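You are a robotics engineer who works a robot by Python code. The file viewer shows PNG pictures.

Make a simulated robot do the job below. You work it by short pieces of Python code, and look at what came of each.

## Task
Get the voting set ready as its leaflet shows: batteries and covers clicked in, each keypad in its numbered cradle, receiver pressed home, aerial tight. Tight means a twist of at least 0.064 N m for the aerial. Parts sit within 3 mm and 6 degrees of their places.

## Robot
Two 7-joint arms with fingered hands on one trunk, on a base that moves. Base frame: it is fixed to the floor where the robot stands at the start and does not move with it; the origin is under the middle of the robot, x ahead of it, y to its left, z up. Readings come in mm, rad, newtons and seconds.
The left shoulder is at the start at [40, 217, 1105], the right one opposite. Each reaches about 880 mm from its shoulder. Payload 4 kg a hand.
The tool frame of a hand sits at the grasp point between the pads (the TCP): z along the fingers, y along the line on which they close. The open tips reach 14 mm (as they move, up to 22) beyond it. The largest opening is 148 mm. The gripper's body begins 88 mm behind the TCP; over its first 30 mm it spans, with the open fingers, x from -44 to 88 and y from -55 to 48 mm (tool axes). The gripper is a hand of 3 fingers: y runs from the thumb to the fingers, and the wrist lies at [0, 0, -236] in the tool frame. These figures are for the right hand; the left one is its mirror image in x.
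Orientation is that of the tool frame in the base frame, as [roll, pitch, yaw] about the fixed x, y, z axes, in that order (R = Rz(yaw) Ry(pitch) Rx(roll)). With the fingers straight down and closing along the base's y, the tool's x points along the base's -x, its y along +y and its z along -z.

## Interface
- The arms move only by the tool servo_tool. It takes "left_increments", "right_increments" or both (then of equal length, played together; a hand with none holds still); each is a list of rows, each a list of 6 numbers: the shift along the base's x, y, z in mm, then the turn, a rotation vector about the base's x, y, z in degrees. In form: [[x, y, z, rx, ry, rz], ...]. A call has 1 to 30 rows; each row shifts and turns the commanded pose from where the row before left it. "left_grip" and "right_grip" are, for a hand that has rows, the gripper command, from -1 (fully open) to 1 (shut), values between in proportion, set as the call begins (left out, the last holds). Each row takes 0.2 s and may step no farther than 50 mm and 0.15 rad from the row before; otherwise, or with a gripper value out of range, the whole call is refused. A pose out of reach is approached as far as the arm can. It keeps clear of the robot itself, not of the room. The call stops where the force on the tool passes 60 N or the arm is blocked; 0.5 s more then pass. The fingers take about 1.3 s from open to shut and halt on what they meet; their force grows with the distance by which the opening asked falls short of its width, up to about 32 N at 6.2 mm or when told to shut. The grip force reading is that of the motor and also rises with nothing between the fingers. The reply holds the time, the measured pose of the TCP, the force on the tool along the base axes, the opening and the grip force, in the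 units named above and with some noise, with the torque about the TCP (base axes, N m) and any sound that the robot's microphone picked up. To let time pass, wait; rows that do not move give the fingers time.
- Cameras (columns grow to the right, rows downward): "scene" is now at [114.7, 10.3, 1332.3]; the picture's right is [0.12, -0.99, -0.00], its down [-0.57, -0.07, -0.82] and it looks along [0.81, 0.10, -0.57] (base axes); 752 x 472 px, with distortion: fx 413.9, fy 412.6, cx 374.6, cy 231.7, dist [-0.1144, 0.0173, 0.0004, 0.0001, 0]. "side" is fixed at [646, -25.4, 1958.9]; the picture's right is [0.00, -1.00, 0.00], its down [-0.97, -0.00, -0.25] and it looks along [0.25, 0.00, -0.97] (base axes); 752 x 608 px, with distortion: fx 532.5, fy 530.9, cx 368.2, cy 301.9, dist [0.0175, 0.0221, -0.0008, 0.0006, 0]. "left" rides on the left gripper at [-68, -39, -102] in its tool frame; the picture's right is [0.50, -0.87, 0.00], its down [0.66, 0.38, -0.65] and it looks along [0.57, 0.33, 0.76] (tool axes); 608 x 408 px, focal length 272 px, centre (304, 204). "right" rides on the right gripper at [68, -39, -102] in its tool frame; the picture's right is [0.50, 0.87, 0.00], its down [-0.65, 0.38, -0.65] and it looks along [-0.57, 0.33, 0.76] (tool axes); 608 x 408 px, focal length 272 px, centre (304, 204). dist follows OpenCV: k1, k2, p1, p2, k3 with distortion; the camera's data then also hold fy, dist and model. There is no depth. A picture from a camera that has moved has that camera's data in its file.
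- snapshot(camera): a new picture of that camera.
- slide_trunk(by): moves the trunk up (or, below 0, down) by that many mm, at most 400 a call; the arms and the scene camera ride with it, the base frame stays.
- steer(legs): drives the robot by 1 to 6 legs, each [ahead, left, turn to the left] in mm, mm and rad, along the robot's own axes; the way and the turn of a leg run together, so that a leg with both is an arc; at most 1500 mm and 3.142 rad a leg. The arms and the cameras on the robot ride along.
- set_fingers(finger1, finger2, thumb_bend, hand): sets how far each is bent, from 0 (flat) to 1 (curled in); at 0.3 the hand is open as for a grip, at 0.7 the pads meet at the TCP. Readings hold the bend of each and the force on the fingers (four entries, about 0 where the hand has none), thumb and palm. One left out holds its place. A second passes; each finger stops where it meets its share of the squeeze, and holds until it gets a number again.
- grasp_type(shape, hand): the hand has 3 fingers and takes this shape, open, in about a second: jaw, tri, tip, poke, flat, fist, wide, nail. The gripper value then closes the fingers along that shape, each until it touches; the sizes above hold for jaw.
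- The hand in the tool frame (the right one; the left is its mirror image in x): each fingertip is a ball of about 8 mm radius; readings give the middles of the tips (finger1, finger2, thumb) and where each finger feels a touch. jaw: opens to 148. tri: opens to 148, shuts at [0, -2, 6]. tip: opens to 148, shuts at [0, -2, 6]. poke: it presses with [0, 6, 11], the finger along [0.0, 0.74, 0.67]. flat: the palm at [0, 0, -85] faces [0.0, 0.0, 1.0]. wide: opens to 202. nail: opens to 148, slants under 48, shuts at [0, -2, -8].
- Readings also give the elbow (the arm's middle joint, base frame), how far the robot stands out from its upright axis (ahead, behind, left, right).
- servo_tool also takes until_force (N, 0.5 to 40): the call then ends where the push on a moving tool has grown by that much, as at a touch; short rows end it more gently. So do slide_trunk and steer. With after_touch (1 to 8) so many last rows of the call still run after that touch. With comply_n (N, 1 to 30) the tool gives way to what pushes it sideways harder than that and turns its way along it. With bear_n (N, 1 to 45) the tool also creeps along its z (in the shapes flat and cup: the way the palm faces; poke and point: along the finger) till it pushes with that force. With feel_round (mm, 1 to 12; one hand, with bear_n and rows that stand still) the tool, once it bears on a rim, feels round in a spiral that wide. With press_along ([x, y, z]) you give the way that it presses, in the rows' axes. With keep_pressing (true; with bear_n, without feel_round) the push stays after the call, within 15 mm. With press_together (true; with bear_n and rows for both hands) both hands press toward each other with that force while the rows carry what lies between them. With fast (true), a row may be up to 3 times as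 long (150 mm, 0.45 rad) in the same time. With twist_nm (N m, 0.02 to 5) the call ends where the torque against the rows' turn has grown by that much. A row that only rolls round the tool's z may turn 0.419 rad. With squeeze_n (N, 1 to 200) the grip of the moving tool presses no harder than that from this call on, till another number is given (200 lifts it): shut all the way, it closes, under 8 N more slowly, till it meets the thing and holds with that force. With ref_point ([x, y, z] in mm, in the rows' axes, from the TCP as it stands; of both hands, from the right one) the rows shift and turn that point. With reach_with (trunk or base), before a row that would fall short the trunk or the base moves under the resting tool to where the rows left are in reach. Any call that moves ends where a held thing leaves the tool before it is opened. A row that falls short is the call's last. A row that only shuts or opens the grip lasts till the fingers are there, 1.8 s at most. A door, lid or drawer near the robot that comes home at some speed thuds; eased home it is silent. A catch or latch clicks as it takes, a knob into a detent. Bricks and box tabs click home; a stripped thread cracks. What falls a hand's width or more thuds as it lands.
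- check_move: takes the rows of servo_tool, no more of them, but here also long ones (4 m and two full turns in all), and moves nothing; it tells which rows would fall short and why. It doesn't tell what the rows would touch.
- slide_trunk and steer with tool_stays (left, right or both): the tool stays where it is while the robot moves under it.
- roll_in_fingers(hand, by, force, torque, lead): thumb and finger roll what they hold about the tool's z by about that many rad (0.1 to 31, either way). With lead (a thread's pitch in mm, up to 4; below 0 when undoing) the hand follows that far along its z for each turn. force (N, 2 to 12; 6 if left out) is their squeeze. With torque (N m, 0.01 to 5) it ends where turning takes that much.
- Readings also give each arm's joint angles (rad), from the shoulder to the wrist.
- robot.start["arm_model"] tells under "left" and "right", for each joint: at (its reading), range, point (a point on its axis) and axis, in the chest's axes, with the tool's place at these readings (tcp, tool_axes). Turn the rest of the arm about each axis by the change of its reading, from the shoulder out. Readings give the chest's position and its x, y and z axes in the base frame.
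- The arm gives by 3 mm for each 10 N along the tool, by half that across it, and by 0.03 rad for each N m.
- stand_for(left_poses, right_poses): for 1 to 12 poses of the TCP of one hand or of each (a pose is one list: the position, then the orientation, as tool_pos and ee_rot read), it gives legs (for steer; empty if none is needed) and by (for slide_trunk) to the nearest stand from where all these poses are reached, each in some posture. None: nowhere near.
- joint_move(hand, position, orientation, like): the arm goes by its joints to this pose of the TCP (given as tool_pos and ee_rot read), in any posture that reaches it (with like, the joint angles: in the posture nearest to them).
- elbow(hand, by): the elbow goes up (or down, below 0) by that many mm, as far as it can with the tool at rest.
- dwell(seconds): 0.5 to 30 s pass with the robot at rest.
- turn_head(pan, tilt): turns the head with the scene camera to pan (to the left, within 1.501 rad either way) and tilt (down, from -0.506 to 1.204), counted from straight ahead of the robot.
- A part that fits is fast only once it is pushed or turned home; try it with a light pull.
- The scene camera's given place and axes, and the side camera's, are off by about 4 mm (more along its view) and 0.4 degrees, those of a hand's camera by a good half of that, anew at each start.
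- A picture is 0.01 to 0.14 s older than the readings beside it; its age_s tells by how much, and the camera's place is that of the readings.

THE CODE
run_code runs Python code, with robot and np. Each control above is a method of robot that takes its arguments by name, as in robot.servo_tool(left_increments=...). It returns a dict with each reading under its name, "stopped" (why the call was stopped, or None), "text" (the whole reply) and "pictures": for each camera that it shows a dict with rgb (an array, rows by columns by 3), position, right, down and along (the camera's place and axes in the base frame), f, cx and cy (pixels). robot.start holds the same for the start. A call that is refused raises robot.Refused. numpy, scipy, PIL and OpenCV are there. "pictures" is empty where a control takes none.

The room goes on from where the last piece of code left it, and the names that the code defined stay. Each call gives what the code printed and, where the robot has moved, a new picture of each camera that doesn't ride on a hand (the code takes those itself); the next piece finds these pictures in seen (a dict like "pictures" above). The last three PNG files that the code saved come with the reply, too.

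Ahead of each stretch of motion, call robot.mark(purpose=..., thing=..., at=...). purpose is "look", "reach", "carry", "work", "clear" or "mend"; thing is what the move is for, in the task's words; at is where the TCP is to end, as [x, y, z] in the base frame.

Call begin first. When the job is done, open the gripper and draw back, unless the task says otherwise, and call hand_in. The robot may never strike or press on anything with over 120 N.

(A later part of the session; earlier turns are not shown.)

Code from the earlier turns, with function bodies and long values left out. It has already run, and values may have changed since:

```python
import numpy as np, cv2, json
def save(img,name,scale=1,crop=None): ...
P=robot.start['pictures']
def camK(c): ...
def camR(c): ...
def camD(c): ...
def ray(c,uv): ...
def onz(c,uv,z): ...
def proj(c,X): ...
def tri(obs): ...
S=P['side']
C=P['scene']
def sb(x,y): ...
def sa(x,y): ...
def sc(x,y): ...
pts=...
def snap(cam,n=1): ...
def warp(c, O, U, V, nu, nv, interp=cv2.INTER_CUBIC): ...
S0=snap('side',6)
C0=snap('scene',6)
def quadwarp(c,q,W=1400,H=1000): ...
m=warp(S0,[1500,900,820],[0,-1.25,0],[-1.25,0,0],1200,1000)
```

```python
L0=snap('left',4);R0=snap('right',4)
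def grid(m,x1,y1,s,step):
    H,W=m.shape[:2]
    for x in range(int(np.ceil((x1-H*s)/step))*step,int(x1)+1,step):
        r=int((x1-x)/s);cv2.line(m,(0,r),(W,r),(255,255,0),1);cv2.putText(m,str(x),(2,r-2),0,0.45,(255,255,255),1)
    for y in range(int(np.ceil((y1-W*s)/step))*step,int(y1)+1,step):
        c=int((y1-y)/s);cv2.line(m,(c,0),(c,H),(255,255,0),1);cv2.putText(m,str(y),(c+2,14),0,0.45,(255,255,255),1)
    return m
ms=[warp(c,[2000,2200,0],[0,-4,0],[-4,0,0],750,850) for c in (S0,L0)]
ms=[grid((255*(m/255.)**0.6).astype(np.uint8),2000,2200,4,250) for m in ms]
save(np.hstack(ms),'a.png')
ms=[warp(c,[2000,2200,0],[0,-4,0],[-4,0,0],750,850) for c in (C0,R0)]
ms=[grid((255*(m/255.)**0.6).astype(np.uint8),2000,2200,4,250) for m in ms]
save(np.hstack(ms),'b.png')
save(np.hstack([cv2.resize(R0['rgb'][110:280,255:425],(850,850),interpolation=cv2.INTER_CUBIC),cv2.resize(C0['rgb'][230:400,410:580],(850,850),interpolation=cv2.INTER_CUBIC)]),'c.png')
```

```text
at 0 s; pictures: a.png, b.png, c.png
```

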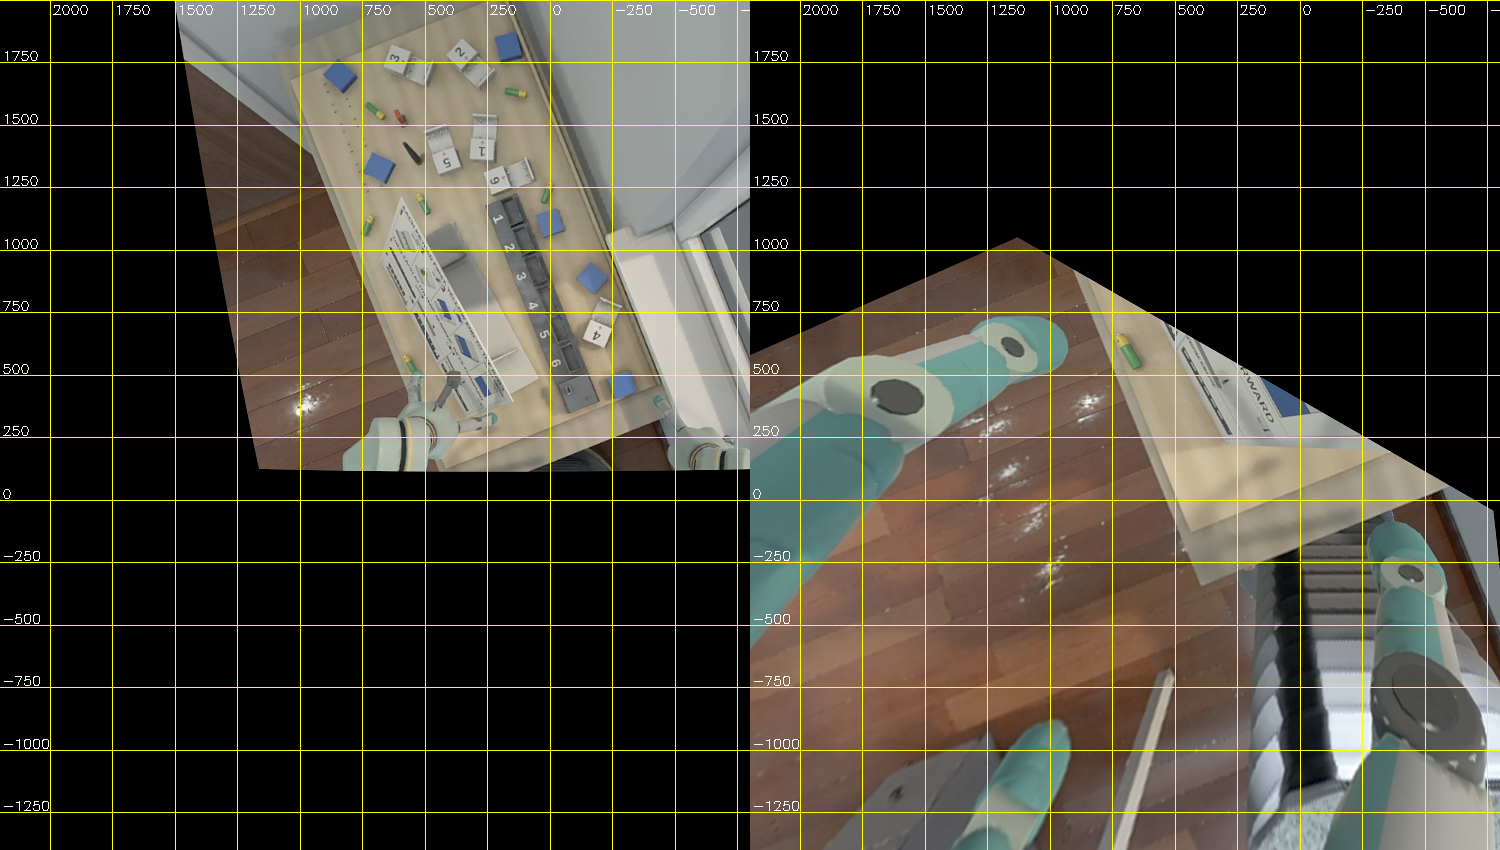

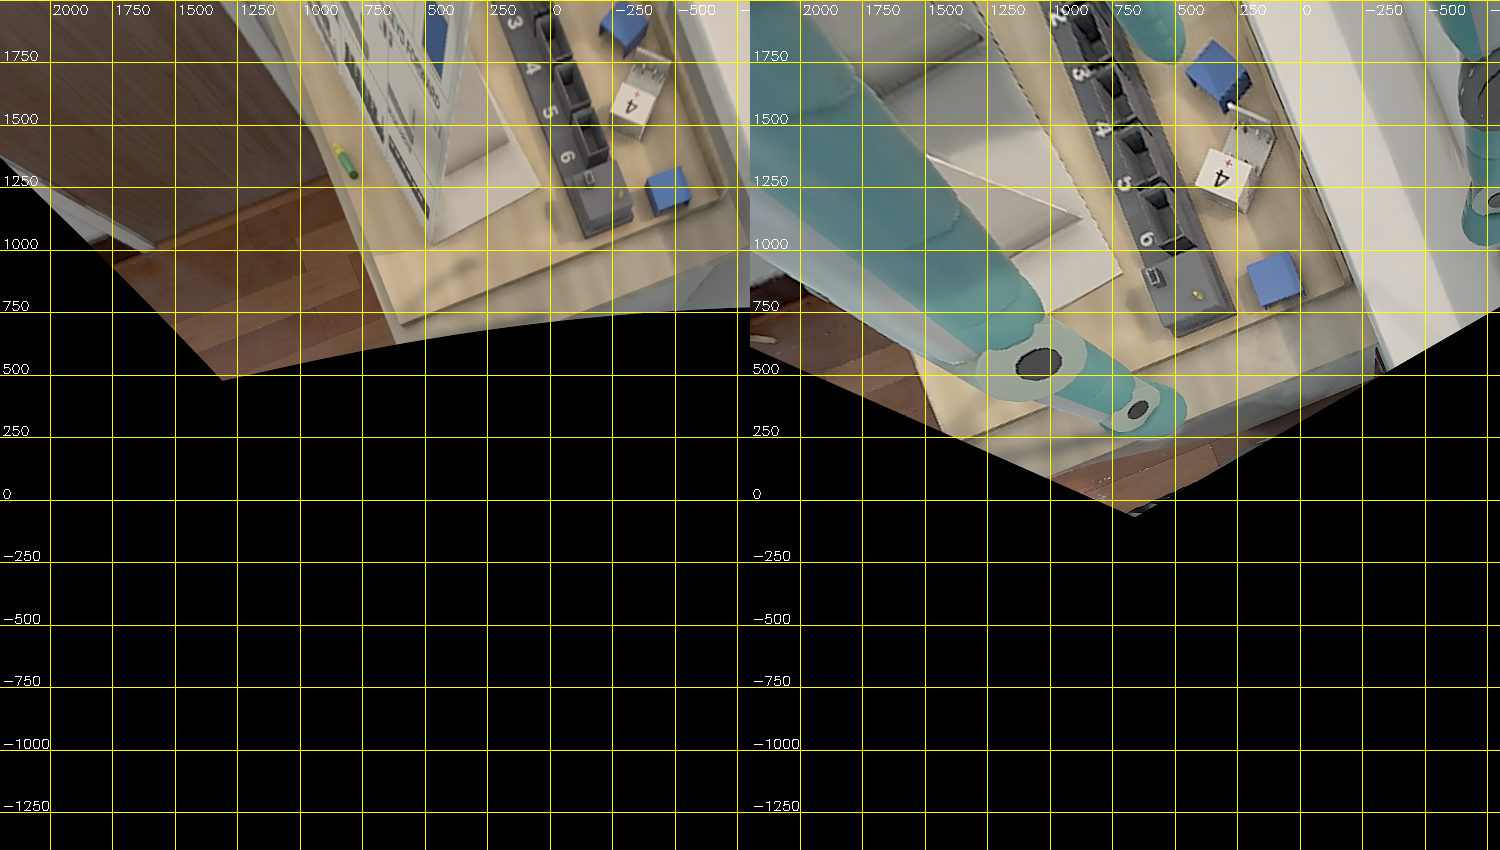

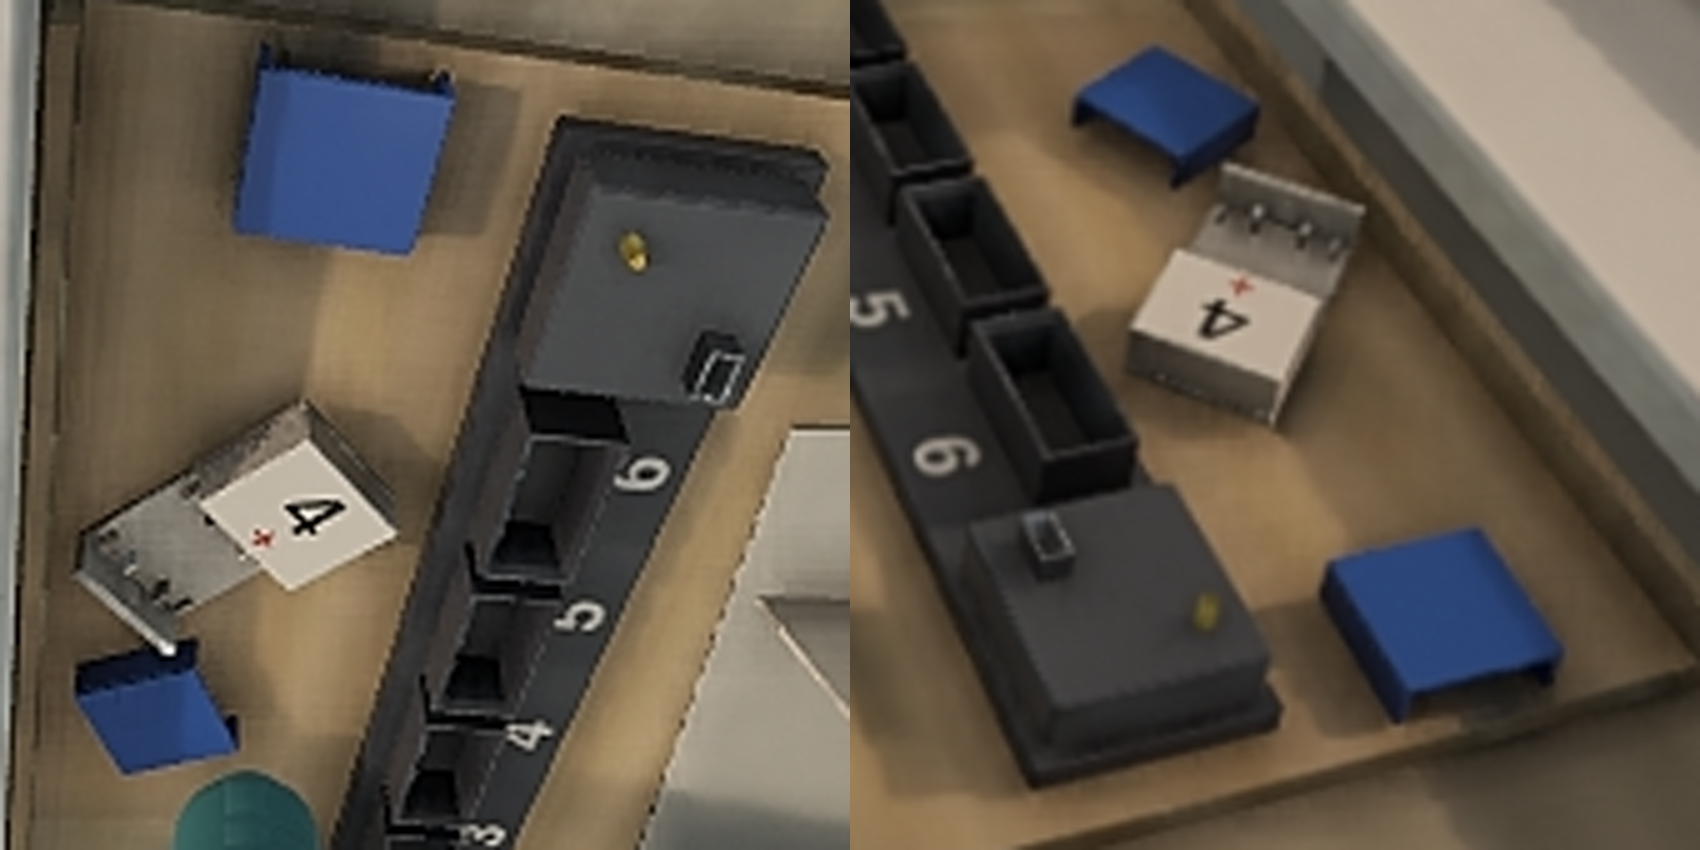

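```python
a=onz(S0,sa(62,262),820); b=onz(C0,(221,450),820); b2=onz(L0,(322,160),820); c_=onz(R0,(271,110),820); c2=onz(C0,(581,364),820)
print(a,b,b2,c_,c2, np.degrees(np.arctan2(*(a-b2)[[1,0]])), np.degrees(np.arctan2(*(c_-b2)[[1,0]])))
TH=np.radians(21.5-90); TO=np.array([345,237,0.])
from scipy.spatial.transform import Rotation as Rot
def Rz(a): return np.array([[np.cos(a),-np.sin(a),0],[np.sin(a),np.cos(a),0],[0,0,1.]])
RT=Rz(TH)
def toT(p): return (np.array(p,float)-TO)@RT
def toB(p): return np.array(p,float)@RT.T+TO
print('sill corner',toT(tri([(S0,(421.5,327)),(C0,(486,207))])[0]),tri([(S0,(421.5,327)),(C0,(486,207))])[1])
def vline(c1,u1,c2,u2):
    d1=ray(c1,u1)[0][:2];d2=ray(c2,u2)[0][:2];p1=c1['position'][:2];p2=c2['position'][:2]
    t=np.linalg.solve(np.c_[d1,-d2],p2-p1);return np.r_[p1+t[0]*d1,0]
print('room corner',toT(vline(S0,(325,70),C0,(404,80))))
print('reveal edge',toT(vline(S0,(560,170),C0,(545,100))))
print('table near-front corner',toT(onz(L0,(346,185),812)),'far-front',toT(onz(S0,(91,153),812)),'far back',toT(onz(S0,(319,79),812)),'near back',toT(onz(C0,(621,406),812)))
print('lip',toT(onz(S0,(318,99),840)),toT(onz(C0,(585,353),840)))
print('window frame',toT(onz(S0,(494,316),900)),toT(onz(C0,(563,204),900)))
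print('door handle ray',toT(onz(C0,(93,90),1030)),toT(onz(C0,(135,85),1030)))
def topview(c,z,X0,X1,Y0,Y1,s):
    # T-frame view: up = +X (depth), left = +Y
    return warp(c,toB([X1,Y1,z]),RT@[0,-s,0],RT@[-s,0,0],int((Y1-Y0)/s),int((X1-X0)/s))
def gridT(m,X1,Y1,s,step=50):
    m2=grid(m.copy(),X1,Y1,s,step); return cv2.addWeighted(m,0.55,m2,0.45,0)
save(gridT(topview(S0,835,-50,600,450,1100,0.5),600,1100,0.5),'a.png')
save(gridT(topview(S0,835,-50,600,-100,550,0.5),600,550,0.5),'b.png')
```

```text
[1247.66  592.92  820.  ] [340.28 234.76 820.  ] [344.75 232.26 820.  ] [ 534.5  -254.75  820.  ] [ 532.27 -255.01  820.  ] 21.77400851844764 -68.71392735461987
sill corner [537.53 356.24 883.96] [1.6, 1.6]
room corner [ 580.43 1063.58    0.  ]
reveal edge [625.25 357.39   0.  ]
table near-front corner [-12.21 -77.13 812.  ] far-front [ -19.06 1043.96  812.  ] far back [ 557.03 1042.46  812.  ] near back [543.82 -82.95 812.  ]
lip [530.9  970.33 840.  ] [529.55  -1.8  840.  ]
window frame [682.69 320.55 900.  ] [686.29 304.77 900.  ]
door handle ray [-384.14 1042.55 1030.  ] [-261.12 1042.1  1030.  ]
at 0 s; pictures: a.png, b.png
```

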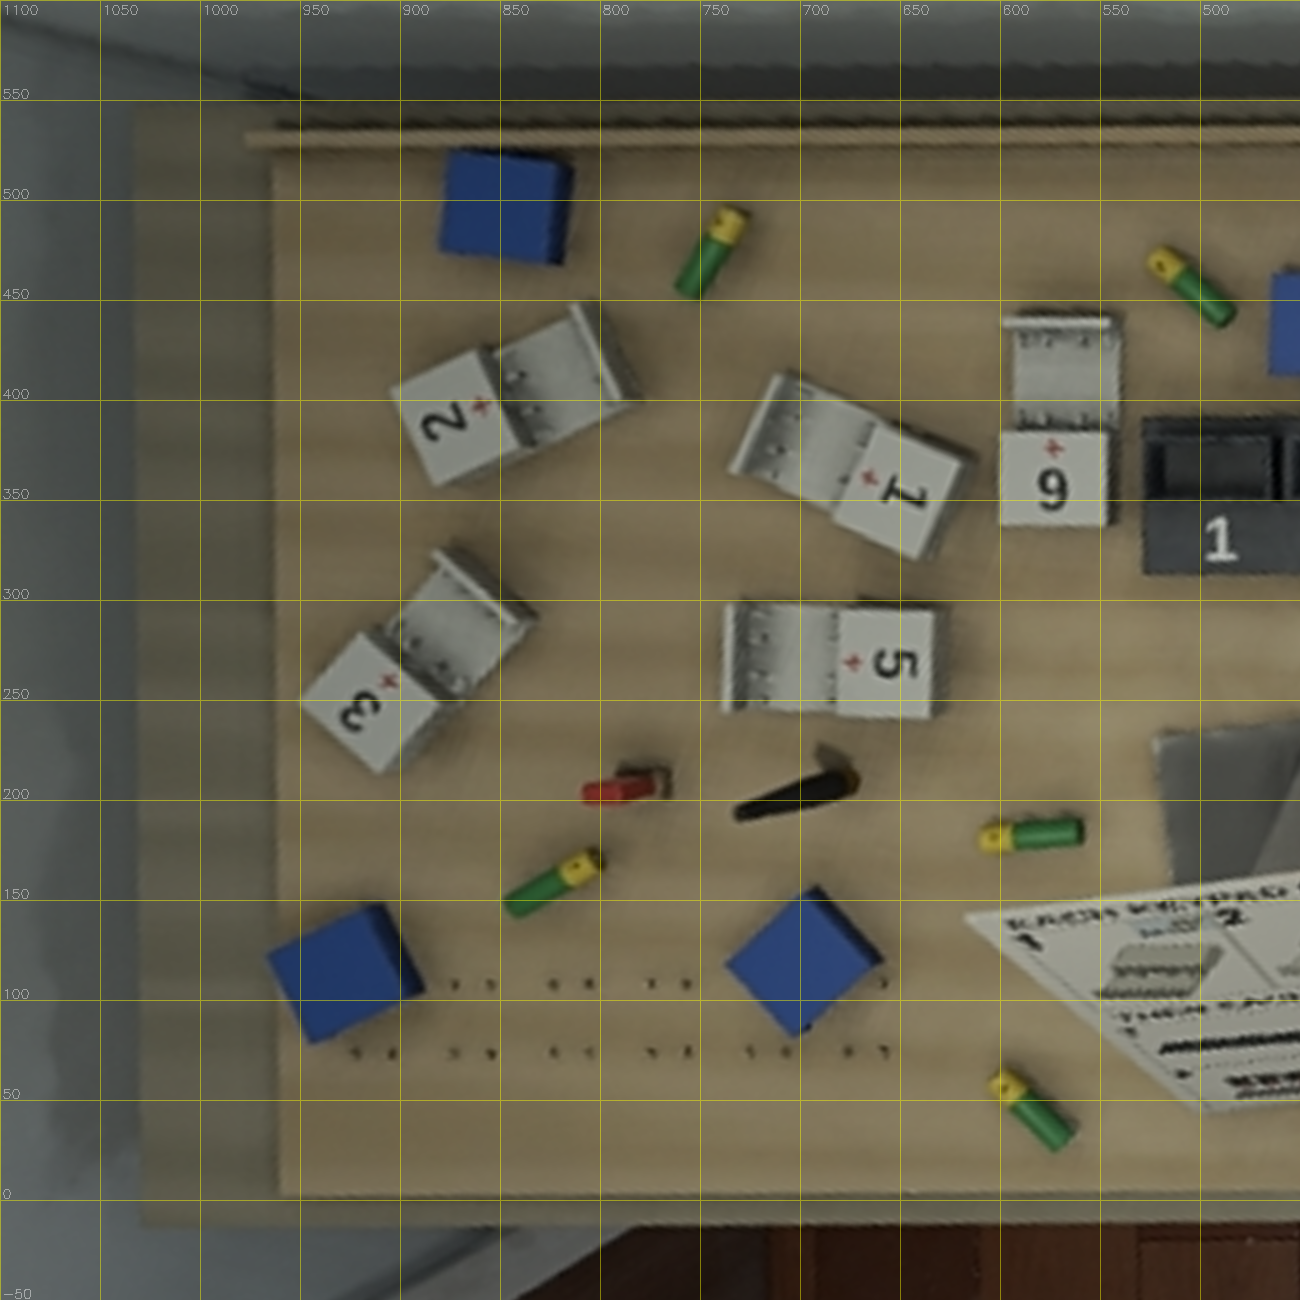

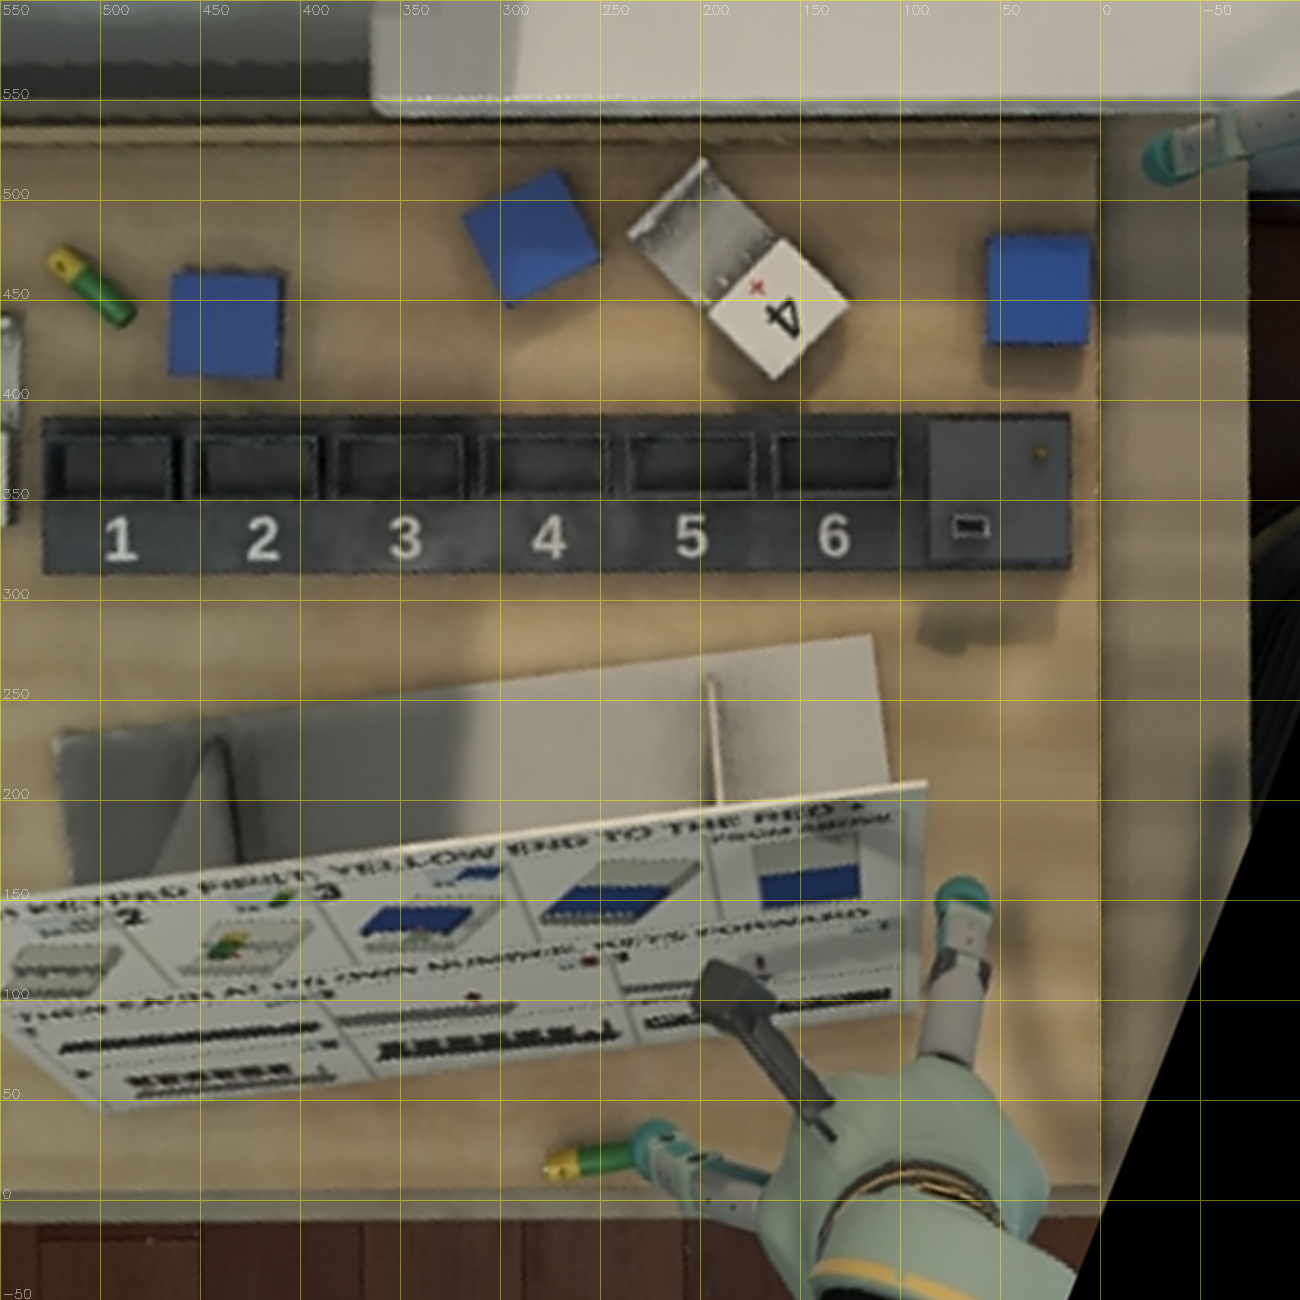

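```python
g=lambda m:(255*(m/255.)**0.5).astype(np.uint8)
a=cv2.resize(g(S0['rgb'][540:608,320:520]),None,fx=6,fy=6,interpolation=cv2.INTER_CUBIC)
b=cv2.resize(g(R0['rgb'][0:68,380:580]),None,fx=6,fy=6,interpolation=cv2.INTER_CUBIC)
c=cv2.resize(g(L0['rgb'][120:220,330:530]),None,fx=6,fy=6,interpolation=cv2.INTER_CUBIC)
save(np.vstack([a,b,c]),'a.png')
for z in (0,100,200,300):
    print(z,[np.round(np.hypot(*onz(S0,u,z)[:2])) for u in [(410,579),(425,591),(435,603)]],[np.round(np.hypot(*onz(R0,u,z)[:2])) for u in [(430,3),(455,6),(485,3)]])
AM=robot.start['arm_model']
from scipy.optimize import least_squares
def rodr(w,a):
    w=np.array(w)/np.linalg.norm(w);K=np.array([[0,-w[2],w[1]],[w[2],0,-w[0]],[-w[1],w[0],0]]);return np.eye(3)+np.sin(a)*K+(1-np.cos(a))*K@K
def fk(h,q):
    m=AM[h];R=np.eye(3);t=np.zeros(3);pts=[];axs=[]
    for i in range(7):
        p=np.array(m['point'][i]);pts.append(R@p+t);axs.append(R@np.array(m['axis'][i]))
        Ri=rodr(m['axis'][i],q[i]-m['at'][i]);t=t+R@(p-Ri@p);R=R@Ri
    return R@np.array(m['tcp'])+t,R@np.array(m['tool_axes']).T,np.array(pts),np.array(axs)
def swivel(h,pts):
    s,e,w=pts[1],pts[3],pts[5];d=(w-s)/np.linalg.norm(w-s);o=e-s-d*((e-s)@d)
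    up=np.array([0,0,1.])-d*d[2];up/=np.linalg.norm(up);out=np.cross(up,d)*(1 if h=='left' else -1)
    return np.arctan2(o@up,o@out)
for h in('left','right'):
    p,R,pts,ax=fk(h,AM[h]['at']);print(h,p,np.degrees(swivel(h,pts)),np.linalg.norm(pts[3]-pts[1]),np.linalg.norm(pts[5]-pts[3]))
    for q4 in (0.035,0.2,0.4,0.6,0.8,1.2,2,2.5):
        q=np.array(AM[h]['at']);q[3]=q4;pts=fk(h,q)[2];print(q4,round(np.linalg.norm(pts[5]-pts[1])),end='; ')
    print()
```

```text
0 [np.float64(261.0), np.float64(271.0), np.float64(279.0)] [np.float64(283.0), np.float64(303.0), np.float64(339.0)]
100 [np.float64(274.0), np.float64(280.0), np.float64(283.0)] [np.float64(278.0), np.float64(286.0), np.float64(306.0)]
200 [np.float64(289.0), np.float64(290.0), np.float64(290.0)] [np.float64(279.0), np.float64(275.0), np.float64(279.0)]
300 [np.float64(305.0), np.float64(303.0), np.float64(299.0)] [np.float64(285.0), np.float64(271.0), np.float64(261.0)]
left [497.7 175.5  24.7] 10.9661320817865 366.4589199350999 279.38081537571617
0.035 644; 0.2 646; 0.4 642; 0.6 633; 0.8 617; 1.2 567; 2 405; 2.5 273; 
right [ 449.1 -247.4  -27.2] -5.668265868959972 366.42806933967273 279.39693985439425
0.035 644; 0.2 646; 0.4 642; 0.6 633; 0.8 617; 1.2 567; 2 405; 2.5 273;
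at 0 s; pictures: a.png
```

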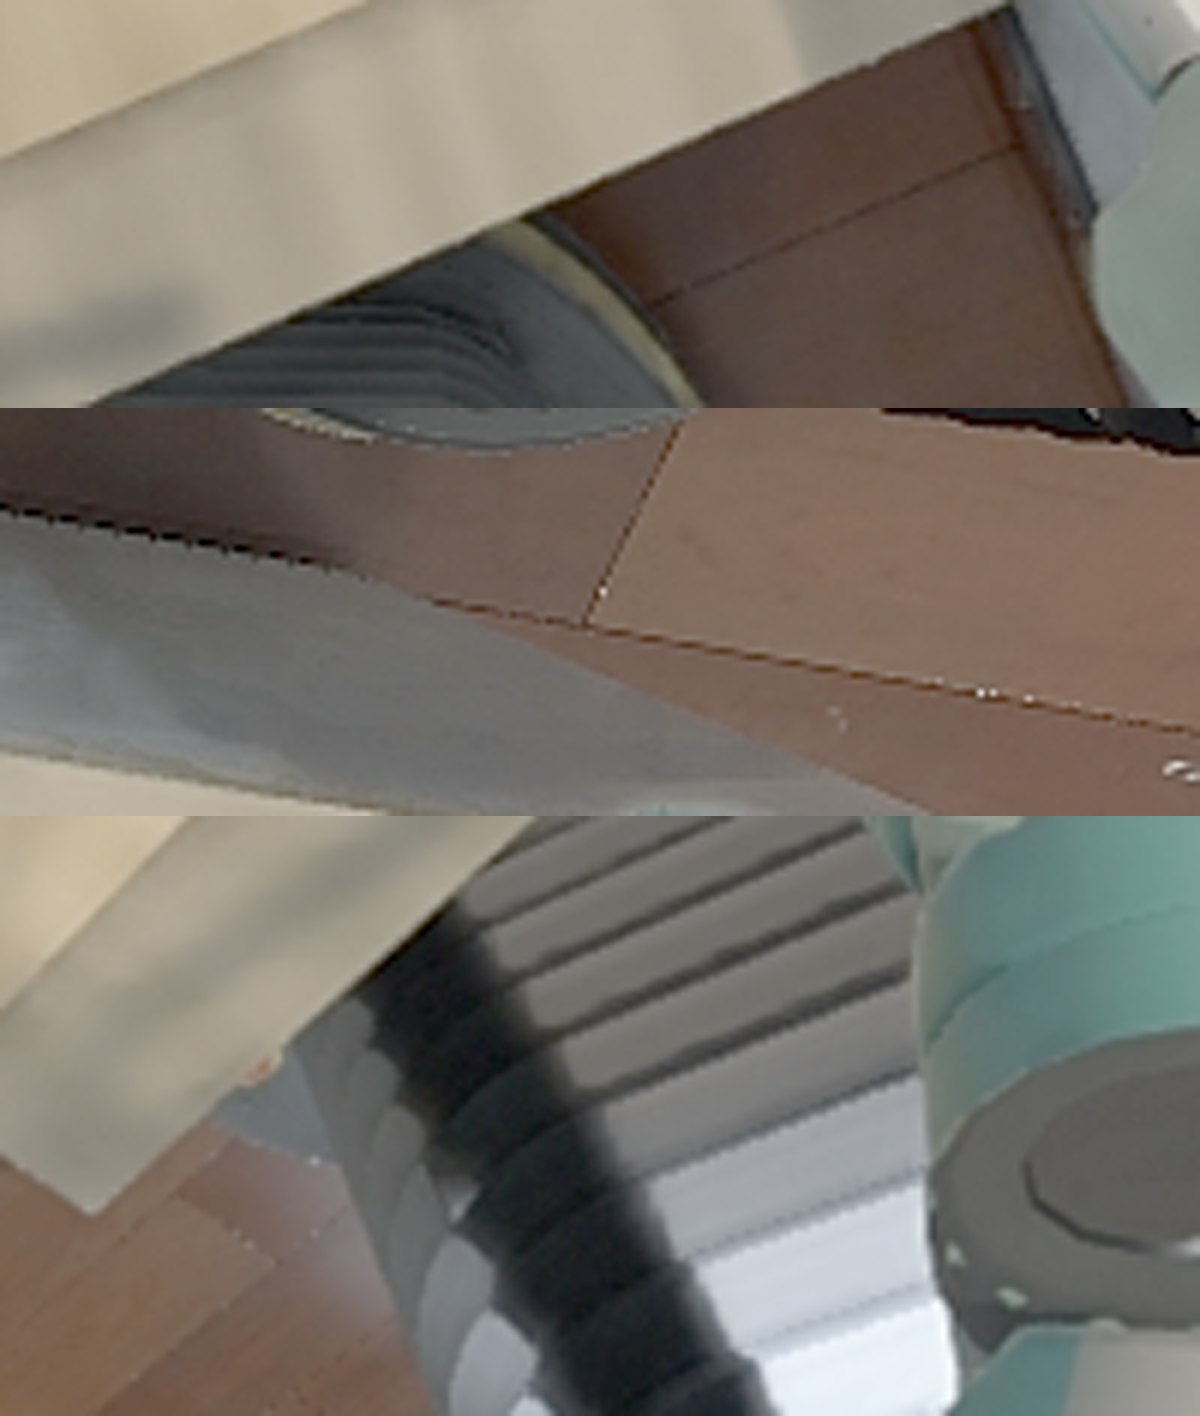

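```python
def jac(h,q):
    p,R,pts,ax=fk(h,q)
    return p,R,pts,np.vstack([np.cross(ax,p-pts).T,ax.T*200])
def ik(h,p_t,R_t,q0,sw=None,it=60):
    q=np.array(q0,float);rg=np.array(AM[h]['range'])
    for i in range(it):
        p,R,pts,J=jac(h,q)
        e=np.r_[p_t-p,Rot.from_matrix(R_t@R.T).as_rotvec()*200]
        if sw is not None:
            s0=swivel(h,pts);js=np.zeros(7)
            for k in range(4):
                q2=q.copy();q2[k]+=1e-4;js[k]=(swivel(h,fk(h,q2)[2])-s0)/1e-4
            J=np.vstack([J,js*30]);e=np.r_[e,(sw-s0)*30]
        if np.linalg.norm(e)<0.05:break
        dq=J.T@np.linalg.solve(J@J.T+np.eye(len(e))*4,e)
        m=np.abs(dq).max()
        if m>0.3:dq*=0.3/m
        q=np.clip(q+dq,rg[:,0],rg[:,1])
    return q,np.linalg.norm(e[:6])
def down(yawT):
    # hand straight down, tool x along direction yawT (deg) of the table frame; returns R in T
    a=np.radians(yawT);x=np.array([np.cos(a),np.sin(a),0]);z=np.array([0,0,-1.]);return np.c_[x,np.cross(z,x),z]
LQ=np.array([[182,529,1078],[239,109,1080],[92,92,820],[45,505,820.]])
LP=np.array([(LQ[0]*(1-s)+LQ[1]*s)*(1-t)+(LQ[3]*(1-s)+LQ[2]*s)*t for s in np.linspace(0,1,30) for t in np.linspace(0,1,20)])
def dbox(P,lo,hi): return np.linalg.norm(np.maximum(np.maximum(np.array(lo)-P,P-np.array(hi)),0),axis=1)
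def roomd(P,table=True):
    d={'leaflet':np.linalg.norm(P[:,None]-LP[None],axis=2).min(1),'backwall':dbox(P,[578,325,0],[900,1200,3000]),'window':dbox(P,[683,-2000,0],[900,1200,3000]),
       'sill':dbox(P,[537,-2000,840],[900,357,886]),'farwall':dbox(P,[-2000,1060,0],[900,1200,3000]),'handle':dbox(P,[-400,995,960],[-240,1100,1100])}
    if table:d['table']=dbox(P,[-17,-80,0],[557,1044,820])
    return d
def armclear(h,q,st):
    # st: X,Y,heading(deg, T frame), chest z
    p,R,pts,ax=fk(h,q);Rc=Rz(np.radians(st[2]));o=np.array([st[0],st[1],st[3]])+Rc@[5,0,0]
    f=lambda x:x@Rc.T+o
    sx=1 if h=='right' else -1
    seg=lambda a,b,n=8:np.linspace(a,b,n)
    P=np.vstack([seg(pts[1],pts[3]),seg(pts[3],pts[5]),seg(pts[5],p-R[:,2]*110,4),[p+R@[68*sx,-39,-112]]]);r=np.r_[[62]*8,np.linspace(62,48,8),[50]*4,25]
    d=roomd(f(P));k=min(d,key=lambda k:(d[k]-r).min())
    return round((d[k]-r).min()),k,f(pts[3])
def tochest(st,pT,RT_):
    Rc=Rz(np.radians(st[2]));o=np.array([st[0],st[1],st[3]])+Rc@[5,0,0]
    return Rc.T@(np.array(pT,float)-o),Rc.T@RT_
def test(h,st,pT,R_,sws=(-10,10,30,50,70),q0=None):
    pc,Rc=tochest(st,pT,R_);out=[]
    q=np.array(AM[h]['at']) if q0 is None else q0
    w=pc-Rc[:,2]*236;dist=np.linalg.norm(w-np.array(AM[h]['point'][1]))
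    for s in sws:
        best=None
        for q7 in (q[6],0,-2,2):
            qq=q.copy();qq[6]=q7
            q1,e=ik(h,pc,Rc,qq,np.radians(s))
            if best is None or e<best[1]:best=(q1,e)
            if e<1:break
        q1,e=best
        c=armclear(h,q1,st);out.append(f"{s}:{'ok' if e<1 else 'X%d'%e} {c[0]} {c[1]} q7 {q1[6]:.1f}")
    return round(dist),out
st=(60,-385,115,1235)
for n,p,yw in [('B1',[17,255,842],98),('B1',[17,255,842],278),('K4',[482,199,845],230),('K4',[482,199,845],50),('C1',[455,30,842],90),('C2',[481,285,842],25)]:
    print(n,yw,*test('right',st,p,down(yw)))
s0=(*toT([0,0,0])[:2],68.5,1105);print(s0)
```

```text
B1 98 580 ['-10:ok -18 leaflet q7 -1.2', '10:ok 22 leaflet q7 -1.1', '30:ok 62 leaflet q7 -1.0', '50:ok 63 leaflet q7 -1.0', '70:X150 147 table q7 -1.2']
B1 278 580 ['-10:ok -18 leaflet q7 1.9', '10:ok 22 leaflet q7 2.1', '30:ok 54 leaflet q7 2.1', '50:ok 54 leaflet q7 2.1', '70:X149 147 table q7 1.9']
K4 230 540 ['-10:ok 38 sill q7 2.0', '10:ok 38 sill q7 2.2', '30:ok 38 sill q7 2.3', '50:X529 82 window q7 -3.0', '70:X606 144 window q7 -3.0']
K4 50 540 ['-10:ok 38 sill q7 -1.1', '10:ok 38 sill q7 -1.0', '30:ok 38 sill q7 -0.9', '50:X660 79 window q7 -1.0', '70:X846 90 window q7 -2.7']
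C1 90 393 ['-10:ok 48 window q7 -1.7', '10:ok 27 window q7 -1.4', '30:ok 31 window q7 -1.1', '50:X619 87 window q7 -1.3', '70:X756 146 window q7 -3.0']
C2 25 615 ['-10:ok 27 backwall q7 -0.9', '10:ok 27 backwall q7 -0.8', '30:ok 27 backwall q7 -0.8', '50:ok 27 backwall q7 -0.8', '70:X878 83 window q7 -2.3']
(np.float64(94.06604039185726), np.float64(-407.8548516874569), 68.5, 1105)
at 0 s; pictures: none, as the robot has not moved
```

```python
def T2(h,st,items,sws=(0,20,40)):
    print(st)
    for n,p,yw in items: print('  ',n,*test(h,st,p,down(yw),sws))
T2('right',(40,-395,110,1225),[('B1',[17,255,842],278),('K4',[482,199,845],230),('C1',[455,30,842],90)])
T2('right',(-312,420,75,1250),[('C2',[481,285,842],115),('C3',[437,437,842],90),('B6',[457,505,835],130),('K6',[412,572,845],180),('K1',[375,695,845],66),('rec',[208,775,860],90),('aer',[208,675,880],90),('sock',[337,65,890],90),('stud',[373,30,910],90),('cr1',[369,492,960],90),('cr6',[369,134,960],90),('K3h',[238,922,842],90),('K2h',[386,887,842],90),('K4h',[432,152,842],90)])
```

```text
(40, -395, 110, 1225)
   B1 598 ['0:ok 11 leaflet q7 1.9', '20:ok 43 leaflet q7 2.0', '40:ok 54 leaflet q7 2.0']
   K4 564 ['0:ok 38 sill q7 2.0', '20:ok 38 sill q7 2.1', '40:ok 38 sill q7 2.2']
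   C1 414 ['0:X28 44 window q7 -1.5', '20:ok 40 window q7 -1.3', '40:ok 55 sill q7 -1.1']
(-312, 420, 75, 1250)
   C2 611 ['0:ok 10 leaflet q7 2.5', '20:ok 37 sill q7 2.6', '40:ok 37 sill q7 2.6']
   C3 559 ['0:X9 10 leaflet q7 -2.8', '20:ok 60 leaflet q7 -2.7', '40:ok 82 table q7 -2.6']
   B6 588 ['0:X155 31 leaflet q7 2.8', '20:X194 50 backwall q7 2.9', '40:ok 71 backwall q7 2.9']
   K6 559 ['0:ok 24 leaflet q7 2.2', '20:ok 69 leaflet q7 2.3', '40:X60 108 backwall q7 2.3']
   K1 577 ['0:ok 26 leaflet q7 -2.0', '20:ok 67 leaflet q7 -1.9', '40:ok 85 table q7 -1.8']
   rec 503 ['0:ok 30 leaflet q7 -1.8', '20:ok 82 leaflet q7 -1.6', '40:ok 100 table q7 -1.6']
   aer 428 ['0:ok 28 leaflet q7 -1.8', '20:ok 59 leaflet q7 -1.6', '40:X149 142 leaflet q7 -1.4']
   sock 561 ['0:ok 23 leaflet q7 2.7', '20:ok 37 leaflet q7 2.8', '40:ok 49 leaflet q7 2.8']
   stud 606 ['0:ok 45 leaflet q7 2.5', '20:ok 60 leaflet q7 2.5', '40:ok 72 leaflet q7 2.5']
   cr1 474 ['0:ok 76 leaflet q7 -2.5', '20:ok 126 leaflet q7 -2.4', '40:X558 177 leaflet q7 -2.5']
   cr6 537 ['0:ok 72 leaflet q7 2.8', '20:ok 78 leaflet q7 3.0', '40:ok 78 leaflet q7 3.0']
   K3h 640 ['0:ok 45 farwall q7 -2.3', '20:ok 45 farwall q7 -2.3', '40:ok 45 farwall q7 -2.3']
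   K2h 703 ['0:X154 31 table q7 -2.5', '20:X170 84 leaflet q7 3.0', '40:X109 69 leaflet q7 3.0']
   K4h 607 ['0:ok -7 leaflet q7 2.8', '20:ok 20 leaflet q7 2.8', '40:ok 44 leaflet q7 2.8']
at 0 s; pictures: none, as the robot has not moved
```

```python
ST={'r':robot.start}
LOG=[]
def upd(r):
    if 'right_tool_pos' in r: ST['r']=r;LOG.append({k:v for k,v in r.items() if k not in('pictures',)})
    return r
def rpy(e): return Rot.from_euler('xyz',e).as_matrix()
def pose(h='right',r=None):
    r=r or ST['r'];return toT(r[h+'_tool_pos']),RT.T@rpy(r[h+'_ee_rot'])
def yawof(R): return np.degrees(np.arctan2(R[1,0]-R[0,1],R[0,0]+R[1,1]*-1)) if False else np.degrees(np.arctan2(R[1,0]+R[0,1],R[0,0]-R[1,1]))
def stand(r=None):
    r=r or ST['r'];c=toT(r['chest position']);ax=np.array(r['chest axes'])[0];hd=np.arctan2(ax[1],ax[0])-TH
    return (c[0]-5*np.cos(hd),c[1]-5*np.sin(hd),np.degrees(hd),c[2])
def info(r=None,h='right'):
    r=r or ST['r'];p,R=pose(h,r);q=np.array(r[h+'_joint angles'])
    print(f"t {r['time']} stop {r['stopped']} | p {p} yaw {yawof(R):.2f} zaxis {np.degrees(R[:2,2])} | F {np.array(r[h+'_ft_force'])@RT} M {np.array(r[h+'_ft_torque'])@RT} w {r[h+'_width']} gf {r[h+'_grasp_force']}")
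    print('   bend',r[h+'_bend'],'ff',r[h+'_finger forces'],'tips',r[h+'_fingertips'],'| q',q,'sw %.0f'%np.degrees(swivel(h,fk(h,q)[2])),'clear',armclear(h,q,stand(r))[:2])
    known=('time','left_','right_','trunk travel','robot x','stands out','chest','head pan')
    ex=[l for l in r['text'].split('\n') if l.strip() and not l.startswith(known)]
    ex+=[l for l in r['text'].split('\n') if l.startswith(h) and l.split(':')[0][len(h)+1:] not in('tool_pos','ee_rot','ft_force','ft_torque','width','grasp_force','shape','bend','finger forces','fingertips','joint angles','elbow')]
    if ex:print('   >>',ex)
def leg_to(X,Y,hd,frm=None):
    s=frm or stand();th=np.radians(hd-s[2]);d=(Rz(np.radians(s[2])).T@[X-s[0],Y-s[1],0])[:2]
    V=np.eye(2) if abs(th)<1e-4 else np.array([[np.sin(th),-(1-np.cos(th))],[1-np.cos(th),np.sin(th)]])/th
    a=np.linalg.solve(V,d);return [float(a[0]),float(a[1]),float(th)]
print(stand(),leg_to(40,-395,110));info()
robot.mark(purpose='reach',thing='battery',at=toB([17,255,842]).tolist())
r=upd(robot.slide_trunk(by=120));info()
r=upd(robot.steer(legs=[leg_to(40,-395,110)]));info();print(stand());print(r['text'])
```

```text
(np.float64(94.7539828121171), np.float64(-408.0183607893657), np.float64(68.5), np.float64(1105.0)) [12.573593288085371, 56.138839966008845, 0.7243116395776468]
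t 0.0 stop None | p [ 493.18  -71.31 1072.6 ] yaw -111.53 zaxis [-0.15 -0.13] | F [0.04 0.09 0.6 ] M [0.02 0.   0.  ] w 148.0 gf 0.1
   bend [0.3, 0.3, 0.3] ff [0.1, 0.0, 0.0, 0.0, 0.0, 0.0] tips [[71.3, 40.3, 5.5], [-71.6, 41.2, 5.5], [-0.4, -81.7, 6.3]] | q [ 1.97  0.8  -1.48  1.75 -2.13  2.4   1.68] sw -6 clear (-6, 'window')
t 2.1 stop None | p [ 493.04  -72.76 1190.4 ] yaw -111.53 zaxis [-0.19 -0.23] | F [ 0.13 -0.48  0.4 ] M [-0.    0.02 -0.01] w 148.0 gf 0.1
   bend [0.3, 0.3, 0.3] ff [0.0, 0.1, 0.1, 0.1, 0.1, 0.1] tips [[71.3, 40.3, 5.5], [-71.6, 41.2, 5.5], [-0.4, -81.7, 6.3]] | q [ 1.97  0.8  -1.48  1.75 -2.13  2.4   1.68] sw -6 clear (-6, 'window')
t 4.9 stop None | p [ 117.52  120.73 1191.4 ] yaw -70.27 zaxis [-0.1  -0.16] | F [0.02 0.32 0.7 ] M [-0.02 -0.01  0.03] w 148.0 gf 0.1
   bend [0.3, 0.3, 0.3] ff [0.0, 0.0, 0.1, 0.0, 0.0, 0.0] tips [[71.3, 40.3, 5.5], [-71.6, 41.2, 5.5], [-0.4, -81.7, 6.3]] | q [ 1.98  0.8  -1.48  1.75 -2.13  2.41  1.68] sw -6 clear (205, 'leaflet')
(np.float64(38.0240583375924), np.float64(-396.4881301242715), np.float64(109.67244976695507), np.float64(1220.3))
time: 4.9
left_tool_pos: [257.4, 522.9, 1241.7]
left_ee_rot: [3.141, -0.002, -2.423]
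left_ft_force: [-0.2, 0.5, 0.0]
left_ft_torque: [0.02, 0.0, 0.02]
left_width: 148.1
left_grasp_force: 0.1
left_shape: jaw
left_bend: [0.3, 0.3, 0.3]
left_finger forces: [0.0, 0.1, 0.0, 0.0, 0.0, 0.0]
left_fingertips: [[-70.9, 41.0, 6.1], [70.9, 40.7, 6.1], [0.0, -81.7, 6.3]]
left_joint angles: [2.18, 0.513, -1.744, 1.412, -1.868, 2.234, -1.461]
left_elbow: [-16.6, 544.8, 1410.0]
right_tool_pos: [500.4, 171.9, 1191.4]
right_ee_rot: [3.139, -0.002, -2.422]
right_ft_force: [0.3, 0.1, 0.7]
right_ft_torque: [-0.02, 0.01, 0.03]
right_width: 148.0
right_grasp_force: 0.1
right_shape: jaw
right_bend: [0.3, 0.3, 0.3]
right_finger forces: [0.0, 0.0, 0.1, 0.0, 0.0, 0.0]
right_fingertips: [[71.3, 40.3, 5.5], [-71.6, 41.2, 5.5], [-0.4, -81.7, 6.3]]
right_joint angles: [1.977, 0.796, -1.482, 1.749, -2.126, 2.407, 1.679]
right_elbow: [511.5, -92.9, 1331.3]
trunk travel left (down, up): [-393.0, 113.0]
robot x, y, heading: [-10.8, 55.0, 0.719]
stands out: [603.0, 276.0, 444.0, 526.0]
chest position: [-6.2, 59.6, 1220.3]
chest axes: [[0.7527, 0.6583, -0.0047], [-0.6583, 0.7527, 0.0001], [0.0036, 0.0031, 1.0]]
head pan, tilt: [0.122, 0.602]
at 5 s; pictures: scene, side
```

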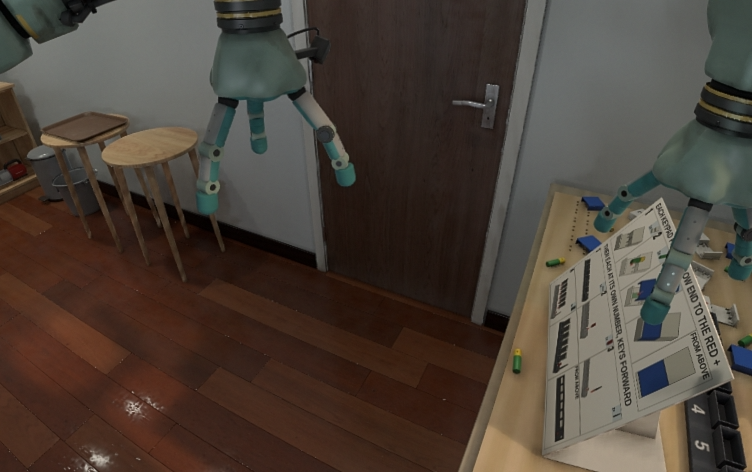

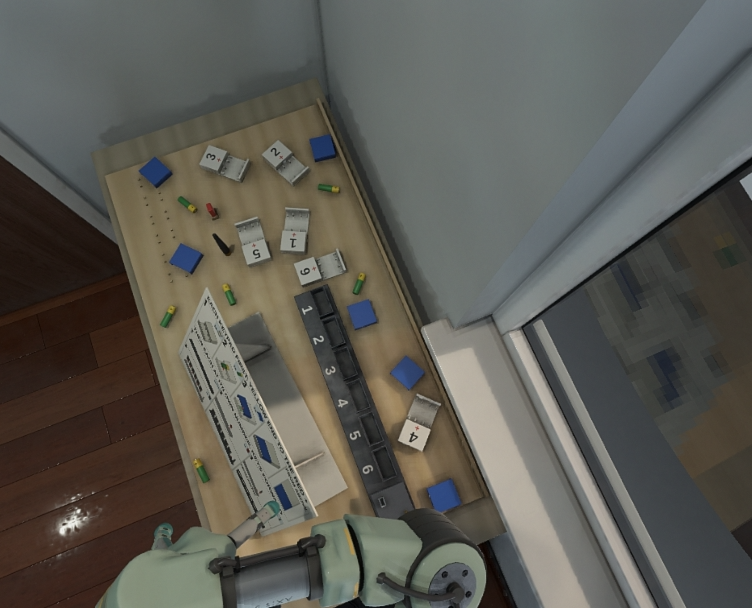

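```python
from scipy.ndimage import gaussian_filter1d
def Rof(yaw,tx=0,ty=0): return Rot.from_rotvec(np.radians([tx,ty,0])).as_matrix()@down(yaw)
def split(R,near=None):
    z=R[:,2];ax=np.cross([0,0,-1.],z);s=np.linalg.norm(ax);ang=np.arctan2(s,-z[2]);tv=ax/s*ang if s>1e-9 else np.zeros(3)
    R0=Rot.from_rotvec(-tv).as_matrix()@R;y=np.degrees(np.arctan2(R0[1,0],R0[0,0]))
    if near is not None:y+=360*np.round((near-y)/360)
    return y,np.degrees(tv[0]),np.degrees(tv[1])
CUR={'yaw':290.}
def cur6(h='right'):
    p,R=pose(h);y,tx,ty=split(R,CUR['yaw']);CUR['yaw']=y;return np.r_[p,y,tx,ty]
def path6(wps,v=42,w=8.2,sm=1.0,start=None,minrows=1):
    s=cur6() if start is None else np.array(start,float)
    W=[s]+[np.r_[np.array(x,float),np.zeros(6-len(x))] for x in wps];W=np.array(W)
    D=np.diff(W,axis=0);T=np.maximum(np.linalg.norm(D[:,:3],axis=1)/v,np.linalg.norm(D[:,3:],axis=1)/w)+1e-6
    t=np.r_[0,np.cumsum(T)];pad=1.6*sm;n=max(minrows,int(np.ceil(t[-1]+2*pad-0.5)))
    tt=np.linspace(-pad-3*sm-.1,t[-1]+pad+3*sm+.1,3000);Y=np.array([np.interp(tt,t,W[:,k]) for k in range(6)]).T
    if sm>0:Y=gaussian_filter1d(Y,sm*0.7/(tt[1]-tt[0]),axis=0,mode='nearest')
    ts=np.linspace(-pad,t[-1]+pad,n+1);Z=np.array([np.interp(ts,tt,Y[:,k]) for k in range(6)]).T
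    Z[0]=W[0];Z[-1]=W[-1];return Z
def rows_of(Z):
    rows=[]
    for a,b in zip(Z[:-1],Z[1:]):
        dR=Rof(*b[3:])@Rof(*a[3:]).T
        rows.append(np.r_[RT@(b[:3]-a[:3]),RT@np.degrees(Rot.from_matrix(dR).as_rotvec())].round(3).tolist())
    return rows
def sim(Z,h='right',sw=None,st=None,q=None):
    st=st or stand();q=np.array(ST['r'][h+'_joint angles']) if q is None else q;out=[]
    for z in Z[1:]:
        pc,Rc=tochest(st,z[:3],Rof(*z[3:]));q,e=ik(h,pc,Rc,q,None if sw is None else np.radians(sw),25)
        c=armclear(h,q,st);out.append((e,c[0],c[1],q.copy(),np.degrees(swivel(h,fk(h,q)[2]))))
    i=int(np.argmin([o[1] for o in out]))
    print(f"  sim sw={sw}: rows {len(out)} maxerr {max(o[0] for o in out):.1f} minclear {out[i][1]} {out[i][2]} @row {i}; end q {q} sw {out[-1][4]:.0f} q7 range {min(o[3][6] for o in out):.2f}..{max(o[3][6] for o in out):.2f}")
    return q
def chk(Z):
    r=robot.check_move(right_increments=rows_of(Z)[:30]);print('  check:',r['text'][:400])
def run(Z,grip=None,quiet=False,**kw):
    rows=rows_of(Z);r=None
    nc=int(np.ceil(len(rows)/30));k=int(np.ceil(len(rows)/nc))
    for i in range(0,len(rows),k):
        a=dict(right_increments=rows[i:i+k],**kw)
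        if grip is not None and i==0:a['right_grip']=float(grip)
        r=upd(robot.servo_tool(**a));CUR['yaw']=Z[min(i+k,len(rows))][3]
        if r['stopped']:break
    if not quiet:info()
    return r
def gval(opening): return 1-opening/74.
VIEWS=[]
def look(tag,n=3,cam='right'):
    c=snap(cam,n);c['tag']=tag;c['read']=ST['r'];VIEWS.append(c);return c
v=look('a0');C1_=look('scene1',4,'scene')
Z=path6([[25,225,1100,190],[12,255,960,96]]);sim(Z);sim(Z,sw=-10);chk(Z)
save(v['rgb'],'a.png',2)
```

```text
sim sw=None: rows 27 maxerr 415.0 minclear -16 leaflet @row 22; end q [ 0.83  0.39 -0.2   1.8  -2.86  2.86  3.  ] sw -67 q7 range 1.67..3.00
  sim sw=-10: rows 27 maxerr 386.0 minclear 45 leaflet @row 26; end q [ 1.43  0.42 -1.38  1.09 -2.41  2.01  3.  ] sw -10 q7 range 1.59..3.00
  check: right hand would fall short: row 15, 16, 17, 18, 19, 20, 21, 22, 23, 24, 25, 26 (row 15: joint 5, 7 at its end (1 is at the shoulder); short by 9.0 mm and 0.105 rad; another posture of the arm reaches the last pose; with reach_with the robot looks for a place from which the rows are in reach)
right fingertips at the last pose, as now bent (base frame): [[667.0, 315.0, 955.0], [541.0, 250.0, 955.0]
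at 5 s; pictures: scene, side, a.png
```

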